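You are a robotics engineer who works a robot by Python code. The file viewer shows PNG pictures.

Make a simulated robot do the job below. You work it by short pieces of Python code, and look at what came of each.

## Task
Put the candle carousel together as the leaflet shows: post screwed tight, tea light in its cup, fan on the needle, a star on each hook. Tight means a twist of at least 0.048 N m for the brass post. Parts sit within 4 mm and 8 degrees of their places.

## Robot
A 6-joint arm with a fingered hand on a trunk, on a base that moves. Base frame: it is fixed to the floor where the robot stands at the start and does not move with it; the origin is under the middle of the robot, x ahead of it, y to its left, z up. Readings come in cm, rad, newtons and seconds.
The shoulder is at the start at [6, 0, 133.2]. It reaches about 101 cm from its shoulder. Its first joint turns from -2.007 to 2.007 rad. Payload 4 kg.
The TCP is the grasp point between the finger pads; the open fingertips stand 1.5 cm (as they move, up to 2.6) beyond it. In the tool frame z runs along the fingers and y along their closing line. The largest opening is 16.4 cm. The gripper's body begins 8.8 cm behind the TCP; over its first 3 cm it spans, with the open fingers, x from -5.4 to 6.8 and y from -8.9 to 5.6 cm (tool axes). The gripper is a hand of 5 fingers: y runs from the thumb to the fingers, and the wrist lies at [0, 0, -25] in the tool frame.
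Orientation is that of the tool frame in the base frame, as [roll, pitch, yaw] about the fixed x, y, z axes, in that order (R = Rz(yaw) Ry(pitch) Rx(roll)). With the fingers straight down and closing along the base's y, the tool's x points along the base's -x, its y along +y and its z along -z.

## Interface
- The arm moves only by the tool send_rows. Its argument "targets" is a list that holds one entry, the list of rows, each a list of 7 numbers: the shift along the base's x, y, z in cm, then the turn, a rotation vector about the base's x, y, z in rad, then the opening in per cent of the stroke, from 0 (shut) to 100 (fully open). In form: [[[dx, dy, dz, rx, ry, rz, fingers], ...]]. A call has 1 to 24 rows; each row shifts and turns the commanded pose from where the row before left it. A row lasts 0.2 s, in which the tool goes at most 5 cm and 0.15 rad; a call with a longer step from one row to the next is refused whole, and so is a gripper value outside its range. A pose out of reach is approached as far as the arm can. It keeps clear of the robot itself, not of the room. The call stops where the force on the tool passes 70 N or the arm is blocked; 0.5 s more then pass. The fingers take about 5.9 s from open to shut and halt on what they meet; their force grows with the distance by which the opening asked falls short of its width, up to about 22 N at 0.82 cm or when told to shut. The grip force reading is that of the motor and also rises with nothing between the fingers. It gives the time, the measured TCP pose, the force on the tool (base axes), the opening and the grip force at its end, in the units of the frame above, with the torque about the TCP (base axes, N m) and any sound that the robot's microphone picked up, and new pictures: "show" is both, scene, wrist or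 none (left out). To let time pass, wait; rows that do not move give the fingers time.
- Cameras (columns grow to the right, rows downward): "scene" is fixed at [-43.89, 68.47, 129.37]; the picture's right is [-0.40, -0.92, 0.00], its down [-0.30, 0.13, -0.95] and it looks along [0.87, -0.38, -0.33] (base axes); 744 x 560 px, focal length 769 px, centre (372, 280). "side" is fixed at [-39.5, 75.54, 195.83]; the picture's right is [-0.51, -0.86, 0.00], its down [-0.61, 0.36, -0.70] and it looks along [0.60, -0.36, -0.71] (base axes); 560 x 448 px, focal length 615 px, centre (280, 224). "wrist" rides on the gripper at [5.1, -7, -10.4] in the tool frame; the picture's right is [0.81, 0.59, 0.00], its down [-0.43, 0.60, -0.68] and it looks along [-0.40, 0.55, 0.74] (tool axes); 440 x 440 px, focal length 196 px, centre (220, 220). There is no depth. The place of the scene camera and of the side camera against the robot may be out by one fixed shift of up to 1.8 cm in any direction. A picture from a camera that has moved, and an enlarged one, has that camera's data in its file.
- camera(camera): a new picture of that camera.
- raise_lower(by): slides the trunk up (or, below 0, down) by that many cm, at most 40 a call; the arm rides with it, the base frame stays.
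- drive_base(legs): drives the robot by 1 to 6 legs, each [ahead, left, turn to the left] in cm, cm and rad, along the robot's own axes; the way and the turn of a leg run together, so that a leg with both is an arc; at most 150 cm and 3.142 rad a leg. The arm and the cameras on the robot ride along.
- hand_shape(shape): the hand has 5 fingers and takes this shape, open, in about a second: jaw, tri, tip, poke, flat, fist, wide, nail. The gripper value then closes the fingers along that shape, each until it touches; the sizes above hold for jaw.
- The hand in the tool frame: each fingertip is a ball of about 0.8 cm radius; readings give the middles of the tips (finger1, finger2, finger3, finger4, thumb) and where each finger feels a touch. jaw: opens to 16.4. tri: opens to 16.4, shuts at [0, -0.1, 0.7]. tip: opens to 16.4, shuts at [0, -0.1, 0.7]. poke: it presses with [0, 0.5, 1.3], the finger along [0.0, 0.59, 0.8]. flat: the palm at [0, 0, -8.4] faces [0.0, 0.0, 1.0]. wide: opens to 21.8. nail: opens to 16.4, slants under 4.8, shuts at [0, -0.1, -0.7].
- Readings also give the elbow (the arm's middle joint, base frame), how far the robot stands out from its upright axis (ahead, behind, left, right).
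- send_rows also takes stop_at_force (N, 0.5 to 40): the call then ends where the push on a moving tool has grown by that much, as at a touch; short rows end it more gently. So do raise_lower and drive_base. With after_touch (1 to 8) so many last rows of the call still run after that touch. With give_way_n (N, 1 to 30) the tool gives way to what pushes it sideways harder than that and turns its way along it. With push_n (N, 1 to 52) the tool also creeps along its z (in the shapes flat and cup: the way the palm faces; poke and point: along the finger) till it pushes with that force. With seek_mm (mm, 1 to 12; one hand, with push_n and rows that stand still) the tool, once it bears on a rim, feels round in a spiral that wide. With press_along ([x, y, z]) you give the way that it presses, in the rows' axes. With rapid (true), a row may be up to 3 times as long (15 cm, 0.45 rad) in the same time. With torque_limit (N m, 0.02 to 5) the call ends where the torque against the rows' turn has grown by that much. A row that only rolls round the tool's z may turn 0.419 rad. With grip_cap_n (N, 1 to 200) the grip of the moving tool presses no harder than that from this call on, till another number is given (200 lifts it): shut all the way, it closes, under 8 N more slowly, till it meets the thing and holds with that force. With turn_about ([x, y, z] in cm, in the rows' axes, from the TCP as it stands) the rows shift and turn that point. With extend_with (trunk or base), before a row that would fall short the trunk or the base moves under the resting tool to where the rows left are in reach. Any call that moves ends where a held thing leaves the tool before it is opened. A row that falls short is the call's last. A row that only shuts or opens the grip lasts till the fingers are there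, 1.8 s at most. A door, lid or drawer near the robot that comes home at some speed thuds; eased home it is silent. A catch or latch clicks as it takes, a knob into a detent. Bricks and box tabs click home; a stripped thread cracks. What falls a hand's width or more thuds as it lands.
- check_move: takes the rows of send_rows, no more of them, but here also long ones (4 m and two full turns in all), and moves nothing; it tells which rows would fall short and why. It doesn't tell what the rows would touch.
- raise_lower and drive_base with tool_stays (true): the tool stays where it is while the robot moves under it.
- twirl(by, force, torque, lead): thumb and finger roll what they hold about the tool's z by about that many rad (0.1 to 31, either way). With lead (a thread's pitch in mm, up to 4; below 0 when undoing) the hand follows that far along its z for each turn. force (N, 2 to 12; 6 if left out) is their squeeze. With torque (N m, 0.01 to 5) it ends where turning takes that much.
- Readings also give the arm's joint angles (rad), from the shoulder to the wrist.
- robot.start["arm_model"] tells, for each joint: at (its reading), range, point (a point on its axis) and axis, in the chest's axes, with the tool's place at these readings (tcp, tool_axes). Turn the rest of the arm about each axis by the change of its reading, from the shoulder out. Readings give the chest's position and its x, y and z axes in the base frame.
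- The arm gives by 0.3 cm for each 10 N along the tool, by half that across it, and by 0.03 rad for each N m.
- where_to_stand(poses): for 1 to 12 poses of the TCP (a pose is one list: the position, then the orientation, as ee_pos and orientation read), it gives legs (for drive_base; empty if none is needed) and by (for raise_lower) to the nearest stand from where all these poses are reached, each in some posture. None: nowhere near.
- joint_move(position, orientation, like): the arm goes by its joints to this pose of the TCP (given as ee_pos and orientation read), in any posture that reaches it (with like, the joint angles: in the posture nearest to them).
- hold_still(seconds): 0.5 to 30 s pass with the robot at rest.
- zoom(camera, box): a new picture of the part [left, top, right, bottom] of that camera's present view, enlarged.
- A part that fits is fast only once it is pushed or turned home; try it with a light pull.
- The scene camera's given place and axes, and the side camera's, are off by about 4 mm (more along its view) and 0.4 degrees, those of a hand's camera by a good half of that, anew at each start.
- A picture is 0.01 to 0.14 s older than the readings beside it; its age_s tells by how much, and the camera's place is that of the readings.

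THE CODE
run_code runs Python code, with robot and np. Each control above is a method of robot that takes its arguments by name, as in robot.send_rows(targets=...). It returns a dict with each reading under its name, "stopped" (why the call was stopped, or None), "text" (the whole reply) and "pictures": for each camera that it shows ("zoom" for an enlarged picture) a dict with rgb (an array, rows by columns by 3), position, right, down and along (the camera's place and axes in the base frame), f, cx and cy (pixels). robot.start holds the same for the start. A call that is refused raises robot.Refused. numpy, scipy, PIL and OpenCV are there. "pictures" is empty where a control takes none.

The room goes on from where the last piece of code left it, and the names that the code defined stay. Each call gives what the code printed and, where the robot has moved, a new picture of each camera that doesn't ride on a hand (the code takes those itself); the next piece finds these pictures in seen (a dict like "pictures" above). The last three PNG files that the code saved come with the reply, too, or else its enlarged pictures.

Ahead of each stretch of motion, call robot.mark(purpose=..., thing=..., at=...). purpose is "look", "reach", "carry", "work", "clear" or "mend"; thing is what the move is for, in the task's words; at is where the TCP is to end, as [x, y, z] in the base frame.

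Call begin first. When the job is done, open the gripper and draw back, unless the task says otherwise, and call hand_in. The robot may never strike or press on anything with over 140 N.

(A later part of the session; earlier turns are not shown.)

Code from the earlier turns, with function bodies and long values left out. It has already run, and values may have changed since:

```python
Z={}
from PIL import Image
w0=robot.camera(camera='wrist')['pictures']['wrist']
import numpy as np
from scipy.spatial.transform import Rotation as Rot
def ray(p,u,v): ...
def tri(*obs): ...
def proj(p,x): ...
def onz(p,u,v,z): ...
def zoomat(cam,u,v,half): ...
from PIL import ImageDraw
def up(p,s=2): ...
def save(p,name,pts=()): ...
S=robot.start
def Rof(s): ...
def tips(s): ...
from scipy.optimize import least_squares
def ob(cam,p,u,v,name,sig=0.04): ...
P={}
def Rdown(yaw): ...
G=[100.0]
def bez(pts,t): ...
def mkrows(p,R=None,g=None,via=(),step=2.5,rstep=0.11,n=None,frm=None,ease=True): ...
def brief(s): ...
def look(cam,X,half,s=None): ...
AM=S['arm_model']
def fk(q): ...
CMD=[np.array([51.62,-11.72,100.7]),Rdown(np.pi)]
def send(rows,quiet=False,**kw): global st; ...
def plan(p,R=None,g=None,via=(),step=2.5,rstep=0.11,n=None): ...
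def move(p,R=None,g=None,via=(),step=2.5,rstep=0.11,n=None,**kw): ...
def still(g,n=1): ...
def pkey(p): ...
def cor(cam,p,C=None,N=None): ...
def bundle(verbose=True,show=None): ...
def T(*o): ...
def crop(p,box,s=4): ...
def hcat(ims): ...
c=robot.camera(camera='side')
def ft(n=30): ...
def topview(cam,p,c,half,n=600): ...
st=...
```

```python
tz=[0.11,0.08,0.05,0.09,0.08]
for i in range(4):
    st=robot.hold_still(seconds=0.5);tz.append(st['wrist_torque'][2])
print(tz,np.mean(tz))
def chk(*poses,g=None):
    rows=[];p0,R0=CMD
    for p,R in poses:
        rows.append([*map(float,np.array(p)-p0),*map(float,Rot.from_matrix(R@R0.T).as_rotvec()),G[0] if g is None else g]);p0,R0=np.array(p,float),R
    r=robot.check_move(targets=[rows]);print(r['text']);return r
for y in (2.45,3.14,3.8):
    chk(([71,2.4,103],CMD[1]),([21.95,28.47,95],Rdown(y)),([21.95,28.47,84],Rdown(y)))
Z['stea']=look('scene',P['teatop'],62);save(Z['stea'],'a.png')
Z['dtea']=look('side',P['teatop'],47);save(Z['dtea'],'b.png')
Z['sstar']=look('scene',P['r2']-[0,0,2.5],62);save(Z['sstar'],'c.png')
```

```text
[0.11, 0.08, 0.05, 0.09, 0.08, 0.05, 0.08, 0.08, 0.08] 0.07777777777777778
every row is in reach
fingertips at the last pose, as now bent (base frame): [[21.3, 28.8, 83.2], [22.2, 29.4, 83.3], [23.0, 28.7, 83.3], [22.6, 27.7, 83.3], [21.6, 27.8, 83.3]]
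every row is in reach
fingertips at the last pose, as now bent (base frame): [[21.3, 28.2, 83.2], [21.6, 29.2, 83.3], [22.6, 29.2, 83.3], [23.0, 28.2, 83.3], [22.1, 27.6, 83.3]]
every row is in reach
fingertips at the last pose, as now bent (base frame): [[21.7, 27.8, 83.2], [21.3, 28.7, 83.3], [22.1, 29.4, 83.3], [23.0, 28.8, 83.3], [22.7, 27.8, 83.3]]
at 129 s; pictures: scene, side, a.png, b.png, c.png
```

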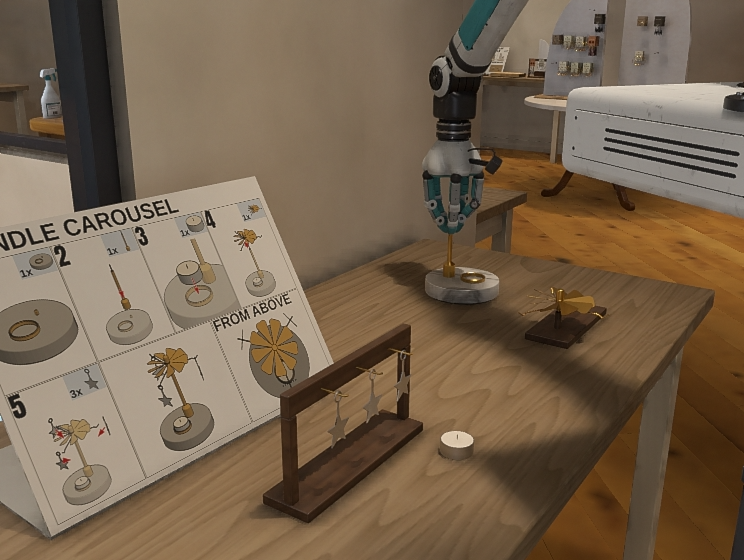

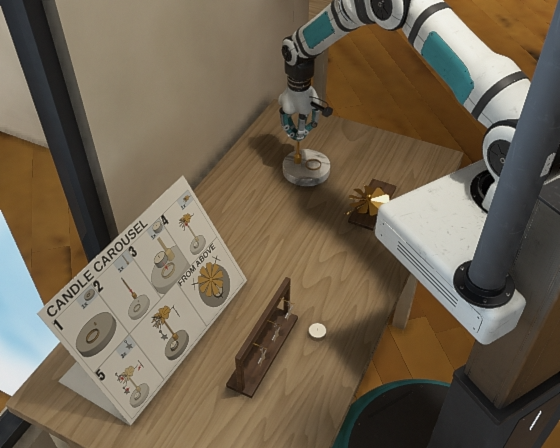

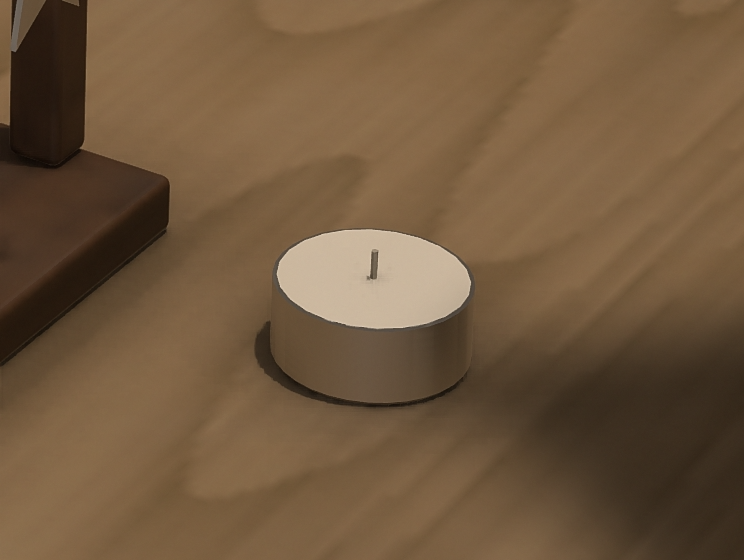

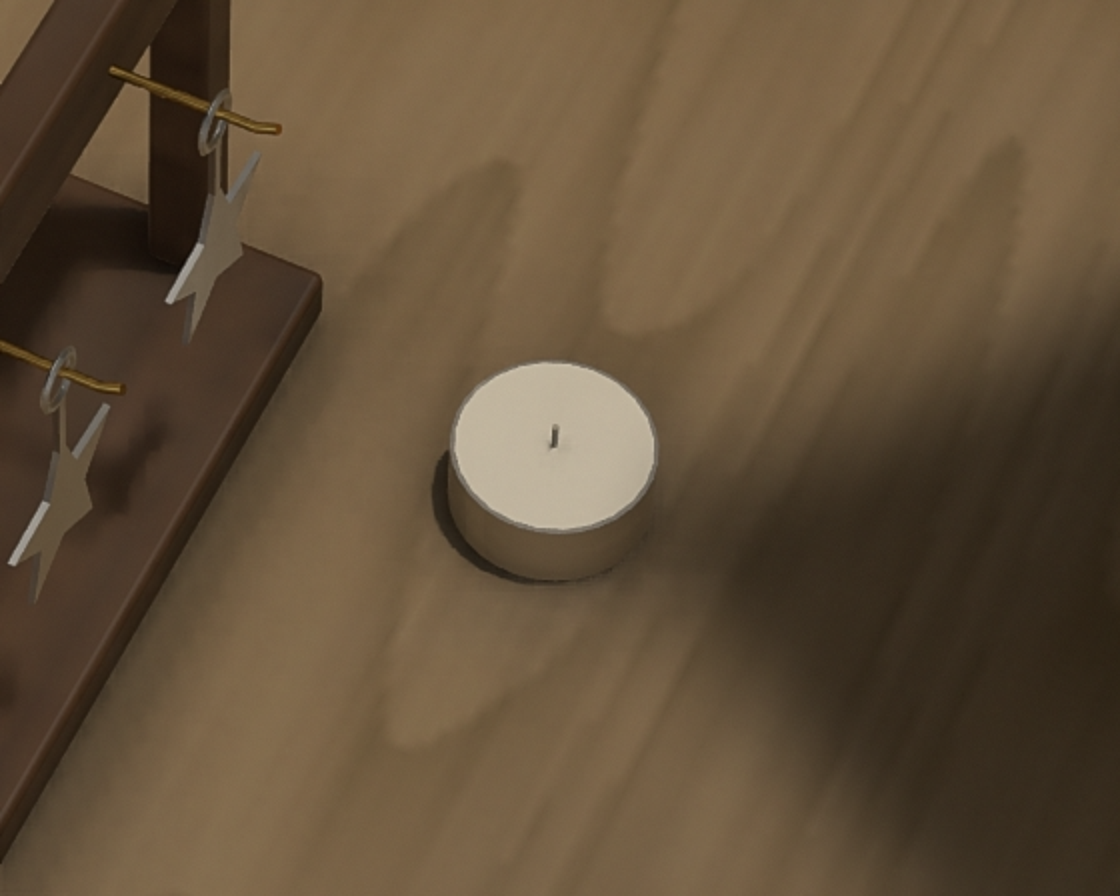

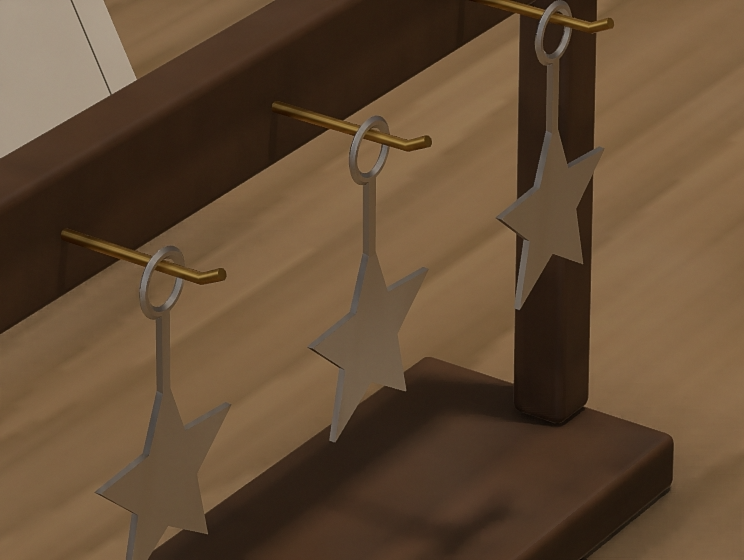

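```python
FANG=np.radians([-18,54,126,198,270])
def finger(rt,zt=0.68):
    root=np.array([4.5,-8.7]);tip=np.array([rt,zt])
    a=np.radians(np.interp(rt,[0.8,2.7,9,12],[52,47,-10,-35]))
    dip=tip+2.15*np.array([np.sin(a),-np.cos(a)])
    L1,L2=4.75,3.6;v=dip-root;D=min(np.linalg.norm(v),L1+L2-1e-3);u=v/np.linalg.norm(v)
    x=(L1**2-L2**2+D**2)/(2*D);pip=root+u*x+np.array([u[1],-u[0]])*np.sqrt(L1**2-x**2)
    return root,pip,dip,tip
def hand_spheres(op,shape='jaw',spare=(11.9,-1.1)):
    out=[]
    for i,a in enumerate(FANG):
        J=finger(*spare) if shape!='jaw' and i in(0,3) else finger(op/2+0.8)
        for (A,B),(ra,rb) in zip(zip(J[:-1],J[1:]),((1.0,1.05),(1.05,.92),(.92,.82))):
            for t in np.linspace(0,1,7):
                q=A+(B-A)*t;out.append([q[0]*np.cos(a),q[0]*np.sin(a),q[1],ra+(rb-ra)*t,i])
    for a in np.arange(0,6.28,.157):
        for r,z,s in((4.6,-9.5,1.0),(3,-9.4,1.0),(1.4,-9.4,1.0),(4.3,-10.8,1.2),(3.4,-12.5,1.3),(1.7,-15,1.6),(1.8,-18,1.8),(2,-22,2.2),(2.2,-25,2.5)): out.append([r*np.cos(a),r*np.sin(a),z,s,5])
    for t in np.linspace(0,1,5): out.append([*(np.array([5.4,-7.45,-11.3])*(1-t)+t*np.array([1.8,-2.5,-15])),1.7 if t==0 else 1,6])
    return np.array(out)
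def world(H,p,R): W=H.copy();W[:,:3]=H[:,:3]@R.T+p;return W
def overlay(cam,pic,W,name):
    q=cor(cam,pic);im=Image.fromarray(q['rgb']).copy();d=ImageDraw.Draw(im)
    for s in W:
        u,v=proj(q,s[:3]);r=s[3]*q['f']/((s[:3]-q['position'])@q['along'])
        if r>0: d.ellipse([u-r,v-r,u+r,v+r],outline=(255,255,0))
    im.save(name)
z=look('scene',[71,2.4,102],110);overlay('scene',z,world(hand_spheres(0.15),[71.2,2.42,94.7],Rof(st))[::2],'a.png');save(z,'b.png')
# rack frame: n points from the bar to the pins' tips, t along the bar
tR=P['r3']-P['r1'];tR[2]=0;tR/=np.linalg.norm(tR);nR=np.array([tR[1],-tR[0],0]);print(tR,nR)
def rk(X): d=np.array(X)-P['r2'];return np.array([d@tR,d@nR,d[2]])
def onplane(cam,p,u,v,X,n):
    o,d=ray(cor(cam,p),u,v);return o+d*((X-o)@n)/(d@n)
for nm,uv in dict(ringtop=(373,116),ringbot=(369,183),stembot=(371,254),armR=(429,269),armL=(313,349),legL=(335,442),legR=(406,391),notchUR=(386,290),notchUL=(355,318),notchLR=(399,333),notchLL=(343,370),notchB=(370,388)).items(): print(nm,rk(onplane('scene',Z['sstar'],*uv,P['r2']+nR*.06,nR)))
for k in('pr2','pt2','teatop'): print(k,rk(P[k]))
print('pin bend',rk(onplane('scene',Z['sstar'],411,147,P['r2'],tR)),rk(onplane('scene',Z['sstar'],428,142,P['r2'],tR)),rk(onplane('scene',Z['sstar'],274,106,P['r2'],tR)))
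sc=S['pictures']['scene']
for nm,a,b in [('base corner front far',(Z['stars'],492,350),(Z['sstars'],325,155)),('base corner back far',(Z['stars'],329,298),(Z['sstars'],255,128)),('bar top far front',(sc,411,325),(Z['sstars'],299,22)),('bar top near front',(sc,289,397),(Z['sstars'],122,304)),('bar top near back',(sc,280,393),(Z['sstars'],105,297)),('base near front',(sc,308,514),(Z['sstars'],163,433))]:
    X,e=T(('scene',*a),('side',*b));print(nm,X,rk(X),e)
X=onplane('scene',Z['stea'],372,403,P['teatop']+1.9*np.array([-.855,.519,0]),np.array([-.855,.519,0]));print('tea bottom',X,'dia',202/Z['stea']['f']*((P['teatop']-cor('scene',sc)['position'])@sc['along']))
sd=S['pictures']['side']
for nm,a,b in [('leaf top right',(255,177),(184,176)),('leaf bottom left',(52,538),(130,425)),('box corner',(572,92),(380,207))]: print(nm,T(('scene',sc,*a),('side',sd,*b)))
print('leaf bottom right',onz(cor('side',sd),247,283,82.4),'leaf top left',onz(cor('side',sd),37,314,109))
```

```text
[ 0.535 -0.845  0.   ] [-0.845 -0.535  0.   ]
ringtop [0.014 0.06  0.613]
ringbot [-0.102  0.06  -0.607]
stembot [-0.034  0.06  -1.992]
armR [ 1.794  0.06  -3.056]
armL [-1.789  0.06  -3.054]
legL [-1.128  0.06  -5.151]
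legR [ 1.083  0.06  -5.157]
notchUR [ 0.435  0.06  -2.887]
notchUL [-0.521  0.06  -3.016]
notchLR [ 0.851  0.06  -3.907]
notchLL [-0.885  0.06  -3.86 ]
notchB [-0.052  0.06  -4.585]
pr2 [ 0.061 -2.033  0.195]
pt2 [0.177 1.051 0.355]
teatop [  9.107   5.38  -10.204]
pin bend [0.    0.854 0.252] [-0.    1.2   0.44] [ 0.    -2.009  0.253]
base corner front far [27.524 29.955 83.586] [ 10.833  -0.126 -10.62 ] [0.01, 0.01]
base corner back far [31.352 33.186 84.15 ] [ 10.148  -5.088 -10.056] [0.31, 0.31]
bar top far front [29.334 30.895 95.514] [11.006 -2.158  1.308] [0.01, 0.01]
bar top near front [17.725 49.212 95.561] [-10.68   -2.14    1.355] [0.0, 0.0]
bar top near back [18.464 49.841 95.755] [-10.816  -3.101   1.549] [0.01, 0.01]
base near front [15.93  48.239 83.655] [-10.817  -0.103 -10.551] [0.03, 0.03]
tea bottom [20.274 29.374 82.5  ] dia 3.8015192795277737
leaf top right (array([ 55.879,  41.381, 108.708]), [0.07, 0.07])
leaf bottom left (array([23.196, 71.178, 82.671]), [0.05, 0.05])
box corner (array([ 16.004,  21.381, 122.444]), [0.12, 0.12])
leaf bottom right [42.494 34.61  82.4  ] leaf top left [ 35.873  78.241 109.   ]
at 129 s; pictures: a.png, b.png
```

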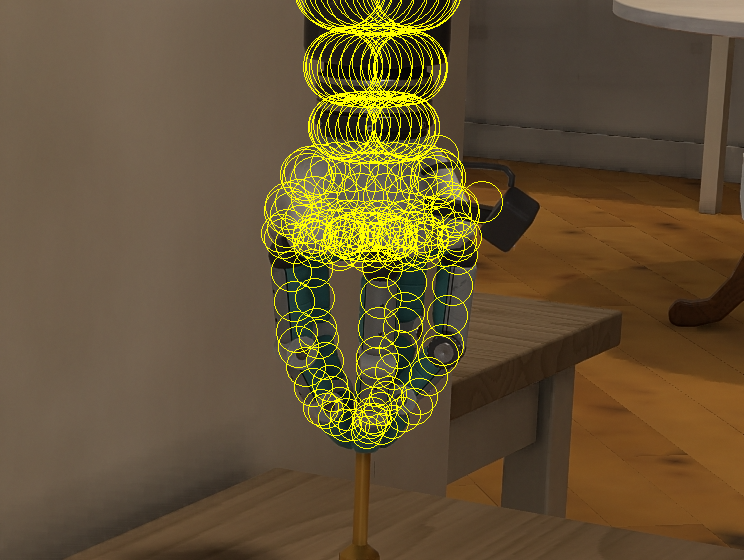

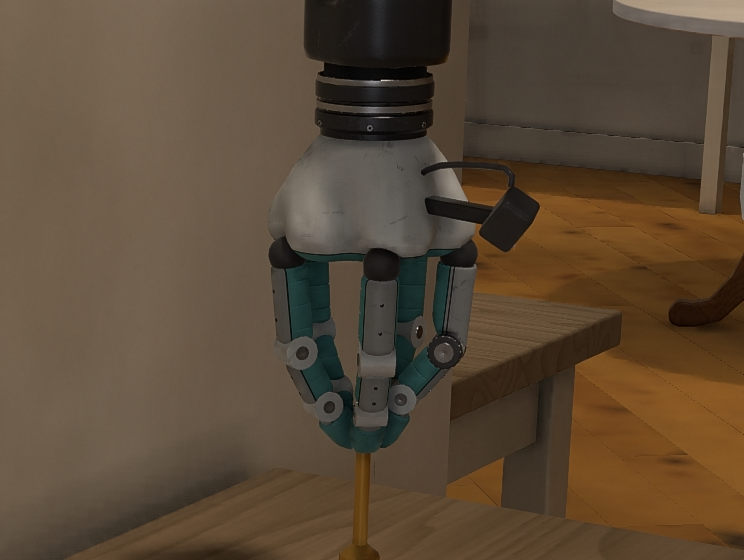

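```python
_hs=hand_spheres
def hand_spheres(*a,**k): return np.vstack([_hs(*a,**k),[[6.1,-8.4,-11.6,2.1,6]]])
TZ=82.45
def dbox(Q,lo,hi):
    d=np.maximum(np.array(lo)-Q,Q-np.array(hi));return np.linalg.norm(np.maximum(d,0),axis=1)+np.minimum(d.max(1),0)
def dseg(Q,a,b,r):
    a=np.array(a,float);b=np.array(b,float);t=np.clip((Q-a)@(b-a)/((b-a)@(b-a)),0,1);return np.linalg.norm(Q-a-np.outer(t,b-a),axis=1)-r
def dstar(Q,c):
    c=np.array(c,float);s=c+[0,0,-3.63]
    return np.min([dseg(Q,s,s+1.75*np.array([np.sin(a),0,np.cos(a)]),.15) for a in np.arange(5)*1.2566]+[dseg(Q,s,c,.12),dseg(Q,c+[.5,0,0],c-[.5,0,0],.15),dseg(Q,c+[0,0,.5],c,.15)],axis=0)
def rackclear(W,stars=(0,1,2)):
    D=W[:,:3]-P['r2'];Q=np.c_[D@tR,D@nR,D[:,2]];r=W[:,3];o={}
    o['bar']=dbox(Q,[-10.9,-3.2,-.6],[11,-2.05,1.45]);o['up']=np.minimum(dbox(Q,[9.7,-3.2,-11],[11,-2.05,0]),dbox(Q,[-10.9,-3.2,-11],[-9.6,-2.05,0]))
    o['foot']=dbox(Q,[-10.9,-5.1,-12],[10.9,-.1,-10.55])
    o['pins']=np.min([np.minimum(dseg(Q,[t,-2,.25],[t,.85,.25],.1),dseg(Q,[t,.85,.25],[t,1.2,.44],.1)) for t in(-5.97,0,5.97)],axis=0)
    if len(stars): o['stars']=np.min([dstar(Q,[(i-1)*5.97,0,0]) for i in stars],axis=0)
    o['table']=W[:,2]-TZ
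    return {k:(round(float((v-r).min()),2),int(W[(v-r).argmin(),4])) for k,v in o.items()}
def lean(yaw,az,tilt):
    # hand pointing down with its wrist leant by tilt toward azimuth az (degrees)
    a=np.radians(az);return Rot.from_rotvec(np.radians(tilt)*np.array([-np.sin(a),np.cos(a),0])).as_matrix()@Rdown(np.radians(yaw))
H=hand_spheres(5.2)
for tilt in(8,10,12):
  for g in(45,55,65):
    R=lean(g+90,g+180,tilt);c=np.array([21.95,28.47,TZ+1.4]);print(tilt,g,rackclear(world(H,c-R[:,2]*.68,R)))
def postclear(W):
    x=P['needle10'];d=np.minimum(dseg(W[:,:3],[x[0],x[1],85],[x[0],x[1],97.1],.4),np.minimum(dseg(W[:,:3],x-[0,0,2],x-[0,0,.1],.15),dseg(W[:,:3],[x[0],x[1],85],[x[0],x[1],86.8],1.1)))-W[:,3]
    return round(float(d.min()),2),int(W[d.argmin(),4])
for tilt in(8,10,12,14):
    R=lean(126,216,tilt);c=np.array([*P['cup10'][:2],84.9+1.7]);W=world(hand_spheres(4.6),c-R[:,2]*.68,R);print(tilt,postclear(W),postclear(W[W[:,4]<5]))
```

```text
8 45 {'bar': (3.08, 2), 'up': (1.51, 2), 'foot': (1.49, 2), 'pins': (0.89, 5), 'stars': (0.85, 1), 'table': (0.11, 4)}
8 55 {'bar': (2.76, 2), 'up': (1.02, 2), 'foot': (1.3, 2), 'pins': (0.96, 5), 'stars': (1.74, 5), 'table': (0.11, 4)}
8 65 {'bar': (2.58, 2), 'up': (0.81, 2), 'foot': (1.21, 2), 'pins': (1.01, 5), 'stars': (1.2, 2), 'table': (0.11, 4)}
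10 45 {'bar': (3.27, 2), 'up': (1.7, 2), 'foot': (1.57, 2), 'pins': (1.24, 5), 'stars': (1.05, 1), 'table': (-0.01, 4)}
10 55 {'bar': (2.92, 2), 'up': (1.2, 2), 'foot': (1.39, 2), 'pins': (1.32, 5), 'stars': (1.93, 1), 'table': (-0.01, 4)}
10 65 {'bar': (2.71, 2), 'up': (0.97, 2), 'foot': (1.3, 2), 'pins': (1.38, 5), 'stars': (1.36, 2), 'table': (-0.01, 4)}
12 45 {'bar': (3.45, 2), 'up': (1.91, 2), 'foot': (1.66, 2), 'pins': (1.6, 5), 'stars': (1.25, 1), 'table': (-0.13, 4)}
12 55 {'bar': (3.1, 2), 'up': (1.39, 2), 'foot': (1.48, 2), 'pins': (1.7, 5), 'stars': (2.08, 1), 'table': (-0.13, 4)}
12 65 {'bar': (2.86, 2), 'up': (1.14, 2), 'foot': (1.39, 2), 'pins': (1.76, 5), 'stars': (1.48, 2), 'table': (-0.13, 4)}
8 (0.12, 5) (0.88, 1)
10 (0.51, 5) (0.91, 1)
12 (0.9, 5) (0.93, 1)
14 (0.95, 1) (0.95, 1)
at 129 s; pictures: none, as the robot has not moved
```

```python
def pathposes(rows,frm=None):
    p,R=frm or CMD;p=p.copy();out=[]
    for r in rows: p=p+r[:3];R=Rot.from_rotvec(r[3:6]).as_matrix()@R;out.append((p,R))
    return out
def minclear(rows,H,frm=None,stars=(0,1,2)):
    o={}
    for p,R in pathposes(rows,frm):
        for k,v in rackclear(world(H,p,R),stars).items(): o[k]=min(o.get(k,(99,0)),v)
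    return o
Rt=lean(142,232,7);tea_c=np.array([21.95,28.47,TZ+1.3]);tea_tcp=tea_c-Rt[:,2]*.68
away=np.array([np.cos(np.radians(232)),np.sin(np.radians(232)),0])
hov=tea_tcp+[0,0,5.5]+away*1.3
p1=CMD[0]+[0,0,6.0]
r1=[[0,0,h,0,0,0,33] for h in(.5,1.2,2,2.3)]
r2=mkrows(hov,Rt,33,via=[p1+[0,0,9],[45,10,106],hov+[0,0,20]+away*4.5,hov+[0,0,10]+away*2.4],frm=(p1,CMD[1]),n=19,ease=False)
r2=r2[:-1]+[[*(np.array(r2[-1][:6])*k),33] for k in (0.65,0.35)]
print(minclear(r1+r2,hand_spheres(5.4)),max(np.linalg.norm(r[:3]) for r in r2),[postclear(world(hand_spheres(5.4),p,R))[0] for p,R in pathposes(r1+r2)[:9]])
ck=robot.check_move(targets=[r1+r2])['text'];print(ck)
if ck.startswith('every') and min(v[0] for v in minclear(r1+r2,hand_spheres(5.4)).values())>0.9:
    robot.mark(purpose='clear',thing='brass post',at=list(p1))
    send(still(33,1))
    robot.mark(purpose='reach',thing='tea light',at=list(tea_tcp))
    send(r1+r2)
    Z['w15']=up(robot.camera(camera='wrist')['pictures']['wrist']);save(cor('wrist',Z['w15']),'a.png',[P[k] for k in('wick','teatop','r1','r2','r3')])
    Z['s15']=look('scene',P['teatop']+[0,0,5],100);save(cor('scene',Z['s15']),'b.png',tips(st))
```

```text
{'bar': (2.23, 2), 'up': (2.29, 2), 'foot': (6.01, 2), 'pins': (1.69, 1), 'stars': (2.63, 1), 'table': (5.55, 4)} 3.611250137162183 [2.28, 2.28, 2.35, 2.63, 3.46, 5.02, 7.54, 10.52, 13.67]
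would fall short: row 17, 18, 19, 22, 23, 24 (row 17: joint 3 at its end (1 is at the shoulder); short by 1.2 cm and 0.0 rad; another posture of the arm reaches the last pose; with extend_with the robot looks for a place from which the rows are in reach)
fingertips at the last pose, as now bent (base frame): [[20.5, 27.7, 89.0], [21.4, 28.3, 89.2], [22.2, 27.7, 89.2], [21.9, 26.7, 89.1], [20.8, 26.8, 89.1]]
at 129 s; pictures: scene, side
```

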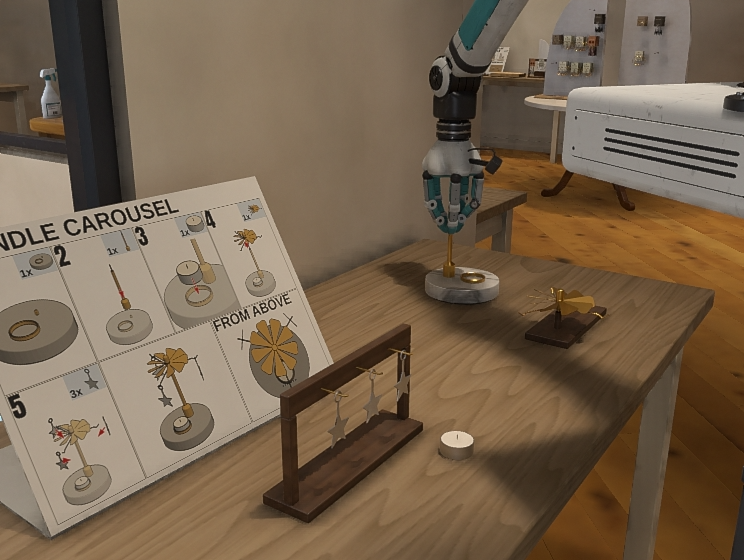

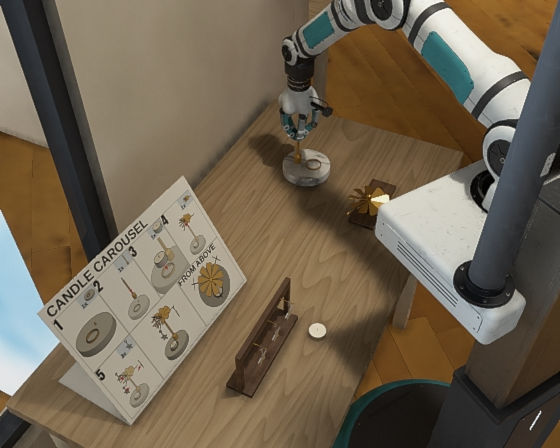

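```python
IDX=[0,1,3,4,5,6];LIM=np.array(AM['range'])
def ik(p,R,q0,chest=None,head=0.):
    chest=np.array(chest if chest is not None else [0.25,0.05,133.05]);Rc=Rot.from_rotvec([0,0,head]).as_matrix()
    pl=Rc.T@(np.array(p)-chest);Rl=Rc.T@R
    def f(x):
        q=np.zeros(7);q[IDX]=x;a,B=fk(q);return np.r_[a-pl,30*Rot.from_matrix(B@Rl.T).as_rotvec(),0.02*(x-np.array(q0)[IDX])]
    s=least_squares(f,np.array(q0)[IDX]);q=np.zeros(7);q[IDX]=s.x
    return q,float(np.linalg.norm(s.fun[:6])),float(np.min(np.minimum(q-LIM[:,0],LIM[:,1]-q)[IDX]))
def ikpath(rows,chest=None,q=None,frm=None,head=0.,show=True):
    q=np.array(st['joint angles']) if q is None else q;m=9
    for i,(p,R) in enumerate(pathposes(rows,frm)):
        q,e,mg=ik(p,R,q,chest,head);m=min(m,mg)
        if show: print(i+1,p,q[IDX],round(e,2),round(mg,2))
    return q,m
Rt=lean(147,240.8,7);tea_tcp=tea_c-Rt[:,2]*.68
away=np.array([np.cos(np.radians(240.8)),np.sin(np.radians(240.8)),0])
hov=tea_tcp+[0,0,5.5]+away*0.9
print(rackclear(world(hand_spheres(5.2),tea_tcp,Rt)))
r2=mkrows(hov,Rt,33,via=[p1+[0,0,7],[45,14,102],hov+[0,0,15]+away*1.5,hov+[0,0,10]+away*1.3],frm=(p1,CMD[1]),n=19,ease=False)
r2=r2[:-1]+[[*(np.array(r2[-1][:6])*k),33] for k in (0.65,0.35)]
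print(minclear(r1+r2,hand_spheres(5.4)))
q,m=ikpath(r1+r2);print(ik(tea_tcp,Rt,q))
print(robot.check_move(targets=[r1+r2])['text'])
```

```text
{'bar': (2.65, 2), 'up': (0.86, 2), 'foot': (1.16, 2), 'pins': (0.81, 5), 'stars': (1.53, 5), 'table': (0.07, 4)}
{'bar': (1.59, 2), 'up': (1.65, 2), 'foot': (5.75, 2), 'pins': (1.79, 1), 'stars': (2.31, 2), 'table': (5.55, 4)}
1 [71.15  2.42 95.3 ] [-0.036  1.103  1.235  0.     0.804 -0.843] 0.0 0.61
2 [71.15  2.42 96.5 ] [-0.036  1.079  1.247  0.     0.817 -0.843] 0.0 0.6
3 [71.15  2.42 98.5 ] [-0.036  1.04   1.264  0.     0.839 -0.843] 0.0 0.57
4 [ 71.15   2.42 100.8 ] [-0.036  0.997  1.279  0.     0.867 -0.843] 0.0 0.55
5 [ 69.138   3.322 103.096] [-0.05   0.903  1.391  0.007  0.845 -0.84 ] 0.0 0.57
6 [ 66.107   4.696 103.816] [-0.073  0.818  1.53   0.015  0.786 -0.829] 0.0 0.63
7 [ 63.018   6.111 104.107] [-0.099  0.746  1.657  0.023  0.727 -0.815] 0.0 0.69
8 [ 59.923   7.539 104.214] [-0.129  0.683  1.773  0.033  0.67  -0.8  ] 0.0 0.74
9 [ 56.83    8.977 104.219] [-0.162  0.626  1.881  0.043  0.615 -0.782] 0.0 0.68
10 [ 53.741  10.423 104.157] [-0.2    0.574  1.981  0.054  0.562 -0.761] 0.0 0.58
11 [ 50.657  11.876 104.044] [-0.242  0.526  2.074  0.066  0.511 -0.736] 0.0 0.49
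12 [ 47.579  13.337 103.889] [-0.29   0.484  2.161  0.079  0.461 -0.707] 0.0 0.4
13 [ 44.506  14.805 103.691] [-0.345  0.446  2.241  0.093  0.412 -0.673] 0.0 0.32
14 [ 41.441  16.282 103.447] [-0.407  0.413  2.315  0.108  0.364 -0.633] 0.0 0.25
15 [ 38.386  17.767 103.146] [-0.477  0.387  2.382  0.123  0.316 -0.585] 0.0 0.18
16 [ 35.343  19.262 102.767] [-0.556  0.368  2.44   0.138  0.268 -0.528] 0.0 0.13
17 [ 32.322  20.767 102.277] [-0.645  0.359  2.49   0.152  0.219 -0.461] 0.0 0.08
18 [ 29.34   22.282 101.613] [-0.743  0.362  2.528  0.165  0.168 -0.383] 0.0 0.04
19 [ 26.444  23.798 100.646] [-0.848  0.385  2.552  0.18   0.112 -0.3  ] 0.0 0.01
20 [23.794 25.273 99.106] [-0.952  0.437  2.558  0.244  0.046 -0.268] 0.0 0.01
21 [21.926 26.498 96.576] [-1.031  0.534  2.537 -0.089 -0.038  0.138] 0.0 0.03
22 [21.354 27.2   93.308] [-1.061  0.659  2.491 -0.004 -0.124  0.076] 0.0 0.07
23 [21.43  27.468 91.109] [-1.063  0.74   2.455 -0.003 -0.174  0.073] 0.0 0.11
24 [21.47  27.612 89.925] [-1.064  0.783  2.434 -0.002 -0.198  0.072] 0.0 0.13
(array([-1.064,  0.97 ,  0.   ,  2.315, -0.002, -0.266,  0.071]), 3.8921979788470065e-06, 0.2508630080515446)
would fall short: row 21, 22, 23 (row 21: joint 3 at its end (1 is at the shoulder); short by 1.5 cm and 0.0 rad; another posture of the arm reaches the last pose; with extend_with the robot looks for a place from which the rows are in reach)
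fingertips at the last pose, as now bent (base frame): [[20.9, 27.9, 89.1], [21.7, 28.6, 89.3], [22.5, 28.0, 89.3], [22.3, 27.0, 89.2], [21.2, 27.0, 89.1]]
at 129 s; pictures: scene, side
```

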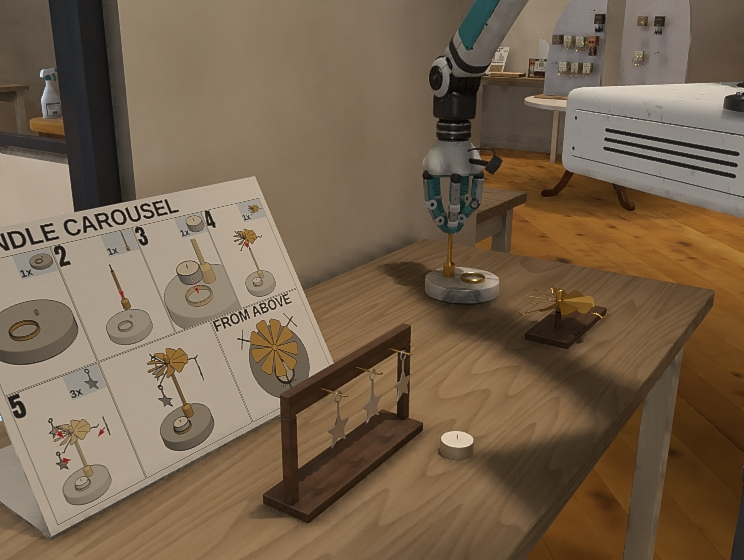

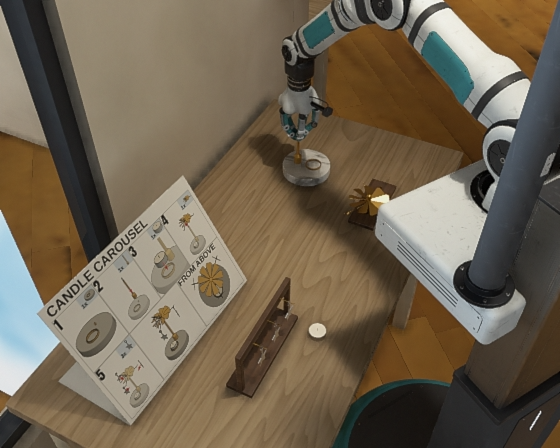

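```python
for nm,uv in dict(corner=(714,290),near=(512,559),far=(425,239)).items(): print(nm,onz(cor('scene',sc),*uv,TZ))
for nm,uv in dict(corner=(462,150),near=(332,447),far=(272,100),left=(5,405)).items(): print(nm,onz(cor('side',sd),*uv,TZ))
print('leg',onz(cor('side',sd),401,325,0),onz(cor('wrist',w0),187,68,0))
hcat([topview('wrist',w0,[20,-20,0],100,500),topview('side',sd,[20,-20,0],100,500)]).save('a.png')
def level(az,th,roll=0):
    # tool z toward azimuth az, th degrees down; roll 0: the gap between fingers 2 and 3 (+y) is up
    a=np.radians(az);t=np.radians(th);z=np.array([np.cos(a)*np.cos(t),np.sin(a)*np.cos(t),-np.sin(t)]);y=np.array([np.cos(a)*np.sin(t),np.sin(a)*np.sin(t),np.cos(t)])
    return np.array([np.cross(y,z),y,z]).T@Rot.from_rotvec([0,0,np.radians(roll)]).as_matrix()
def arm(p,R,sh):
    w=np.array(p)-R[:,2]*25;d=w-sh;h=np.hypot(d[0],d[1]);D=np.linalg.norm(d);L1,L2=35.5,40.6
    if D>L1+L2-.01: return D,9,0
    el=np.arctan2(-d[2],h)+np.arccos((D*D+L2*L2-L1*L1)/(2*D*L2));f=np.r_[d[:2]/h*np.cos(el),-np.sin(el)]
    return D,np.arccos(f@R[:,2]),np.degrees(np.arctan2(d[1],d[0]))
AZR=np.degrees(np.arctan2(-nR[1],-nR[0]))
for sh in([6,0,138],[4,-18,133],[4,-18,120],[2,-20,115],[0,-14,115],[0,-14,110],[-10,-14,115],[-22,-8,120],[-22,-15,133]):
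    sh=np.array(sh,float);az=np.degrees(np.arctan2(2.4-sh[1],71.15-sh[0]));o=[]
    ps=[('tea',tea_tcp,Rt),('teaup',tea_tcp+[0,0,16],Rt),('cup',[67.4,-.3,87],lean(126,216,11)),('needle',[71.15,2.4,104],Rdown(2.4))]
    ps+=[('s%d'%i,P['r%d'%i]+[0,0,-3.6]+nR*k,level(AZR,5)) for i,k in((1,.7),(3,.7),(3,5))]
    for da in(0,60):
        a=np.radians(az+da);ps.append(('hook%d'%da,np.array([71.15-9*np.cos(a),2.4-9*np.sin(a),93]),level(az+da,5)))
    print(sh,' '.join('%s %.0f/%.2f'%(n,*arm(p,R,sh)[:2]) for n,p,R in ps))
```

```text
corner [ 51.682 -41.499  82.45 ]
near [ 3.869 32.904 82.45 ]
far [102.482  -8.787  82.45 ]
corner [ 53.337 -42.696  82.45 ]
near [-0.684 40.109 82.45 ]
far [103.853  -8.46   82.45 ]
left [40.236 91.007 82.45 ]
leg [ 53.991 -35.085   0.   ] [ 54.685 -36.861   0.   ]
[  6.   0. 138.] tea 41/0.22 teaup 32/0.05 cup 63/0.46 needle 66/0.95 s1 55/1.51 s3 50/1.63 s3 49/1.57 hook0 53/1.59 hook60 71/1.51
[  4. -18. 133.] tea 52/0.24 teaup 47/0.47 cup 65/0.55 needle 70/1.15 s1 63/1.35 s3 56/1.45 s3 54/1.48 hook0 52/1.46 hook60 72/1.49
[  4. -18. 120.] tea 48/0.41 teaup 47/0.74 cup 62/0.69 needle 71/1.35 s1 56/1.34 s3 47/1.42 s3 45/1.45 hook0 44/1.38 hook60 66/1.49
[  2. -20. 115.] tea 50/0.55 teaup 50/0.88 cup 64/0.81 needle 74/1.54 s1 55/1.29 s3 46/1.36 s3 44/1.40 hook0 44/1.25 hook60 66/1.48
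[  0. -14. 115.] tea 45/0.47 teaup 46/0.84 cup 65/0.83 needle 74/1.56 s1 50/1.34 s3 41/1.42 s3 39/1.46 hook0 44/1.25 hook60 66/1.48
[  0. -14. 110.] tea 45/0.58 teaup 47/0.96 cup 64/0.91 needle 75/1.70 s1 48/1.31 s3 39/1.38 s3 36/1.42 hook0 42/1.17 hook60 65/1.48
[-10. -14. 115.] tea 50/0.56 teaup 51/0.89 cup 74/1.16 needle 84/9.00 s1 50/1.27 s3 43/1.36 s3 40/1.43 hook0 53/1.04 hook60 75/1.44
[-22.  -8. 120.] tea 55/0.57 teaup 54/0.85 cup 86/9.00 needle 94/9.00 s1 51/1.29 s3 47/1.37 s3 43/1.46 hook0 65/0.82 hook60 86/9.00
[-22. -15. 133.] tea 63/0.53 teaup 59/0.70 cup 89/9.00 needle 95/9.00 s1 63/1.21 s3 59/1.30 s3 56/1.40 hook0 72/0.79 hook60 91/9.00
at 129 s; pictures: a.png
```

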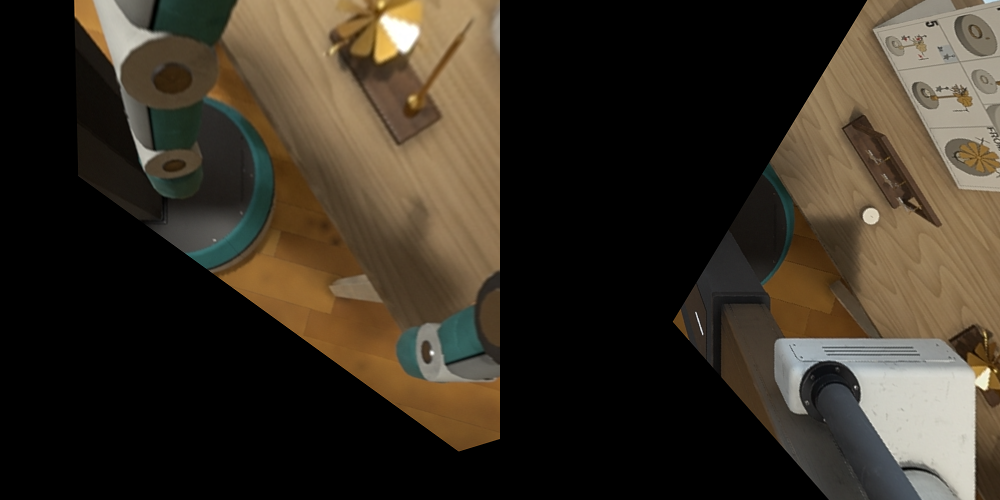

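```python
robot.mark(purpose='clear',thing='brass post',at=[50,13,103.5])
r2=mkrows([50,13,103.5],CMD[1],33,via=[p1+[0,0,4],[64,6,103.5]],frm=(p1,CMD[1]),n=8,ease=False)
r2=r2[:-1]+[[*(np.array(r2[-1][:6])*k),33] for k in (0.65,0.35)]
send(still(33,1)+r1+r2)
robot.mark(purpose='reach',thing='tea light',at=list(tea_tcp))
st=robot.drive_base(legs=[[-3,-21,0]],tool_stays=True);print(st['text'])
Z['s16']=look('scene',[72.03,1.34,91],62);save(Z['s16'],'b.png')
```

```text
time_s: 134.1
ee_pos: [50.34, 12.98, 103.34]
orientation: [-3.138, -0.003, 2.448]
contact_force: [0.3, 0.0, 0.7]
wrist_torque: [-0.02, -0.03, 0.01]
opening: 5.49
grip_force: 0.2
shape: jaw
fingertips: [[3.33, -1.19, 0.6], [1.98, 2.81, 0.61], [-2.05, 2.77, 0.61], [-3.32, -1.19, 0.64], [-0.04, -3.55, 0.54]]
joint angles: [-0.283, 0.552, 0.0, 2.046, 0.0, 0.548, -0.595]
elbow: [26.9, 5.84, 161.29]
joints allow a turn about the tool's z of: [3.491, -2.443]
trunk travel left (down, up): [-86.0, 13.0]
robot x, y, heading: [-0.01, -0.13, 0.004]
stands out: [57.8, 30.8, 30.8, 30.8]
chest position: [0.2, 0.12, 133.16]
chest axes: [[1.0, 0.0, -0.0014], [0.0, 1.0, -0.0014], [0.0014, 0.0014, 1.0]]
CMD [ 50.   13.  103.5] fk [ 50.032  12.833 -29.523]
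time_s: 138.9
ee_pos: [50.17, 12.97, 103.37]
orientation: [-3.138, -0.003, 2.448]
contact_force: [1.1, 0.1, -0.6]
wrist_torque: [0.01, 0.02, 0.0]
opening: 5.49
grip_force: 0.0
shape: jaw
fingertips: [[3.33, -1.19, 0.6], [1.98, 2.81, 0.61], [-2.05, 2.77, 0.61], [-3.32, -1.19, 0.64], [-0.04, -3.55, 0.54]]
joint angles: [-0.621, 0.78, 0.0, 1.611, 0.003, 0.754, -0.258]
elbow: [25.18, -4.8, 155.41]
trunk travel left (down, up): [-86.0, 13.0]
robot x, y, heading: [-2.82, -20.77, -0.002]
stands out: [60.7, 32.0, 41.6, 30.8]
chest position: [-2.82, -20.61, 133.17]
chest axes: [[1.0, 0.0001, -0.0015], [-0.0001, 1.0, -0.0023], [0.0015, 0.0023, 1.0]]
at 139 s; pictures: scene, side, b.png
```

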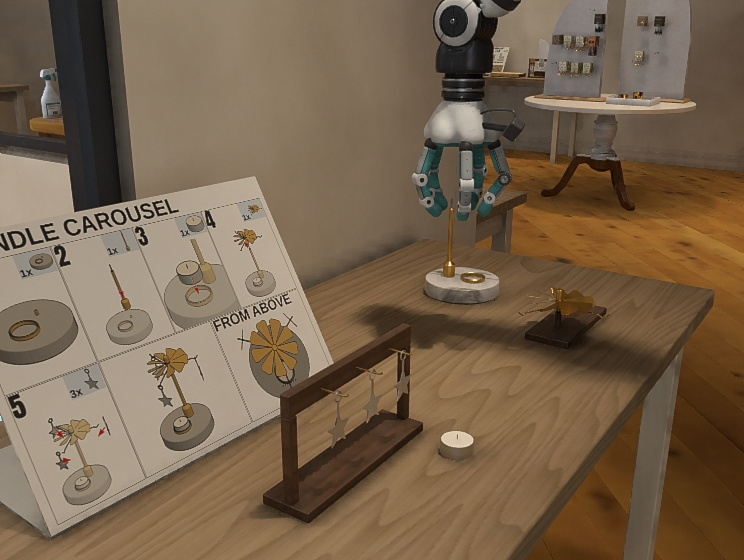

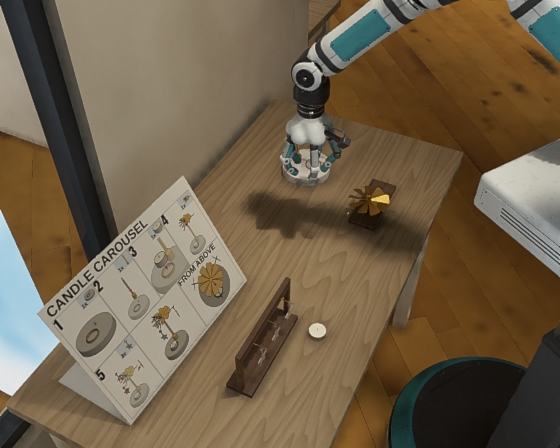

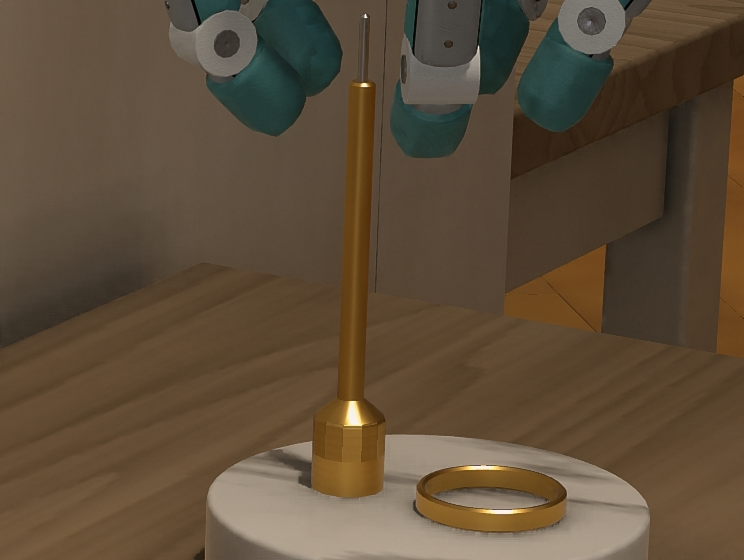

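```python
CMD[0]=np.array([50.1,12.98,103.42])
CH=lambda: np.array(st['chest position'])-[0,0,.1]
Rt=lean(144,234,7);tea_tcp=tea_c-Rt[:,2]*.68
away=np.array([np.cos(np.radians(234)),np.sin(np.radians(234)),0])
hov=tea_tcp+[0,0,5]+away*1.0
rows=plan(hov,Rt,33,via=[[35,19,103],hov+[0,0,16]+away*3.5,hov+[0,0,10]+away*2.2],n=16)
print(minclear(rows,hand_spheres(5.5)));print(ikpath(rows,CH(),show=False))
ck=robot.check_move(targets=[rows])['text'];print(ck)
if ck.startswith('every') and min(v[0] for v in minclear(rows,hand_spheres(5.5)).values())>0.9:
    send(rows)
    Z['w17']=up(robot.camera(camera='wrist')['pictures']['wrist']);save(cor('wrist',Z['w17']),'a.png',[P[k] for k in('wick','teatop','r1','r2','r3')])
    Z['s17']=look('scene',P['teatop']+[0,0,5],100);save(cor('scene',Z['s17']),'b.png',tips(st))
    Z['w17t']=look('wrist',P['teatop']+[0,0,1.5],60);save(cor('wrist',Z['w17t']),'c.png',[P[k] for k in('wick','teatop')])
```

```text
{'bar': (1.82, 2), 'up': (1.82, 2), 'foot': (5.39, 2), 'pins': (1.69, 1), 'stars': (2.5, 1), 'table': (5.05, 4)}
(array([-1.226,  0.941,  0.   ,  1.843, -0.139,  0.242,  0.417]), 0.5601091786802885)
every row is in reach
fingertips at the last pose, as now bent (base frame): [[18.1, 28.9, 88.8], [21.4, 31.2, 89.2], [24.7, 28.8, 89.2], [23.5, 24.9, 88.7], [19.4, 24.9, 88.5]]
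time_s: 143.1
ee_pos: [21.56, 27.76, 89.52]
orientation: [3.027, -0.005, 2.515]
contact_force: [-0.9, -0.7, 0.1]
wrist_torque: [-0.03, 0.0, 0.0]
opening: 5.49
grip_force: 0.1
shape: jaw
fingertips: [[3.33, -1.19, 0.6], [1.98, 2.81, 0.61], [-2.05, 2.77, 0.61], [-3.32, -1.19, 0.64], [-0.04, -3.55, 0.54]]
joint angles: [-1.22, 0.941, 0.0, 1.833, -0.108, 0.255, 0.38]
elbow: [13.65, 8.12, 150.73]
joints allow a turn about the tool's z of: [2.618, -3.316]
trunk travel left (down, up): [-86.0, 13.0]
robot x, y, heading: [-2.83, -20.76, -0.002]
stands out: [31.7, 32.0, 55.9, 30.8]
chest position: [-2.94, -20.51, 133.21]
chest axes: [[1.0, 0.0, -0.0004], [0.0, 1.0, -0.003], [0.0004, 0.003, 1.0]]
CMD [21.314 27.594 89.425] fk [ 24.373  48.415 -43.487]
at 143 s; pictures: scene, side, a.png, b.png, c.png
```

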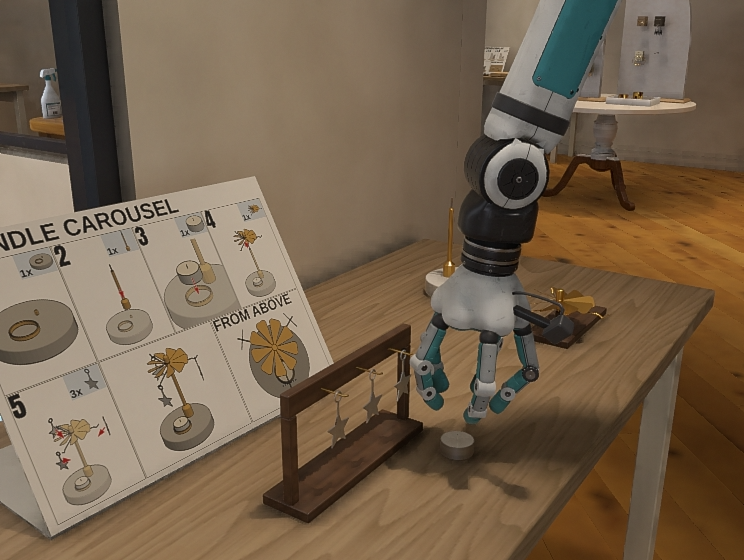

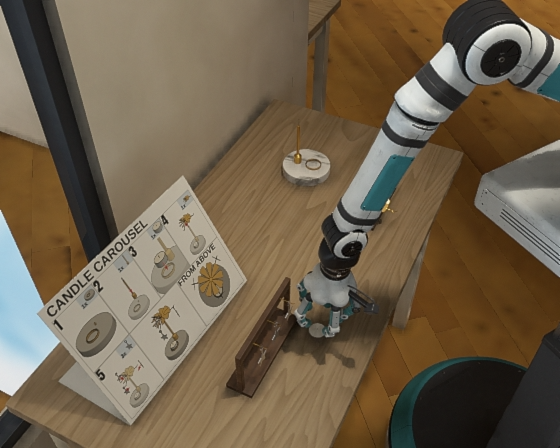

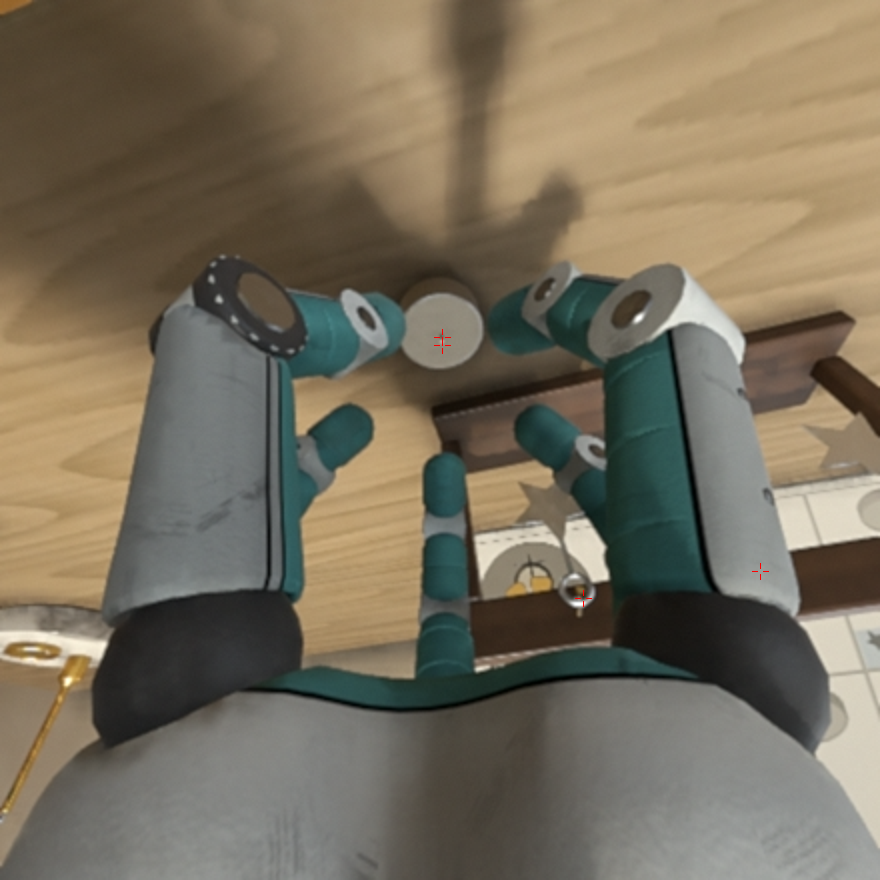

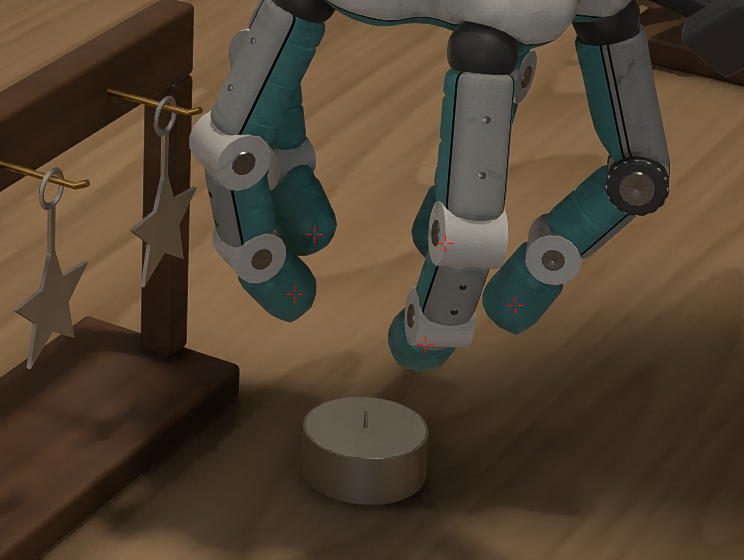

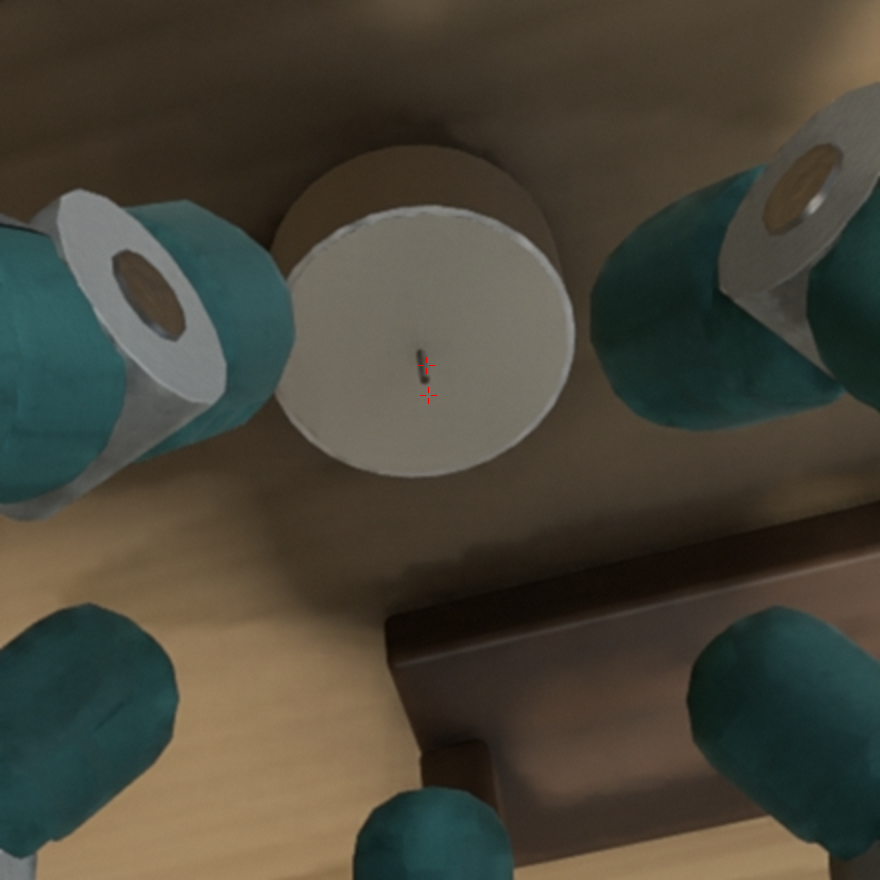

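```python
Z['w17s']=look('wrist',P['r3']-[0,0,2.2],42);save(Z['w17s'],'a.png')
Z['w17n']=up(zoomat('wrist',55,365,55));save(Z['w17n'],'b.png')
ob('wrist',Z['w17t'],420,353,'teatop',.03);ob('wrist',Z['w17t'],425,381,'wick',.03)
ob('scene',Z['stea'],374,277,'teatop');ob('scene',Z['stea'],374.5,251,'wick');ob('side',Z['dtea'],554,446,'teatop');ob('side',Z['dtea'],555,426,'wick')
```

```text
at 143 s; pictures: a.png, b.png
```

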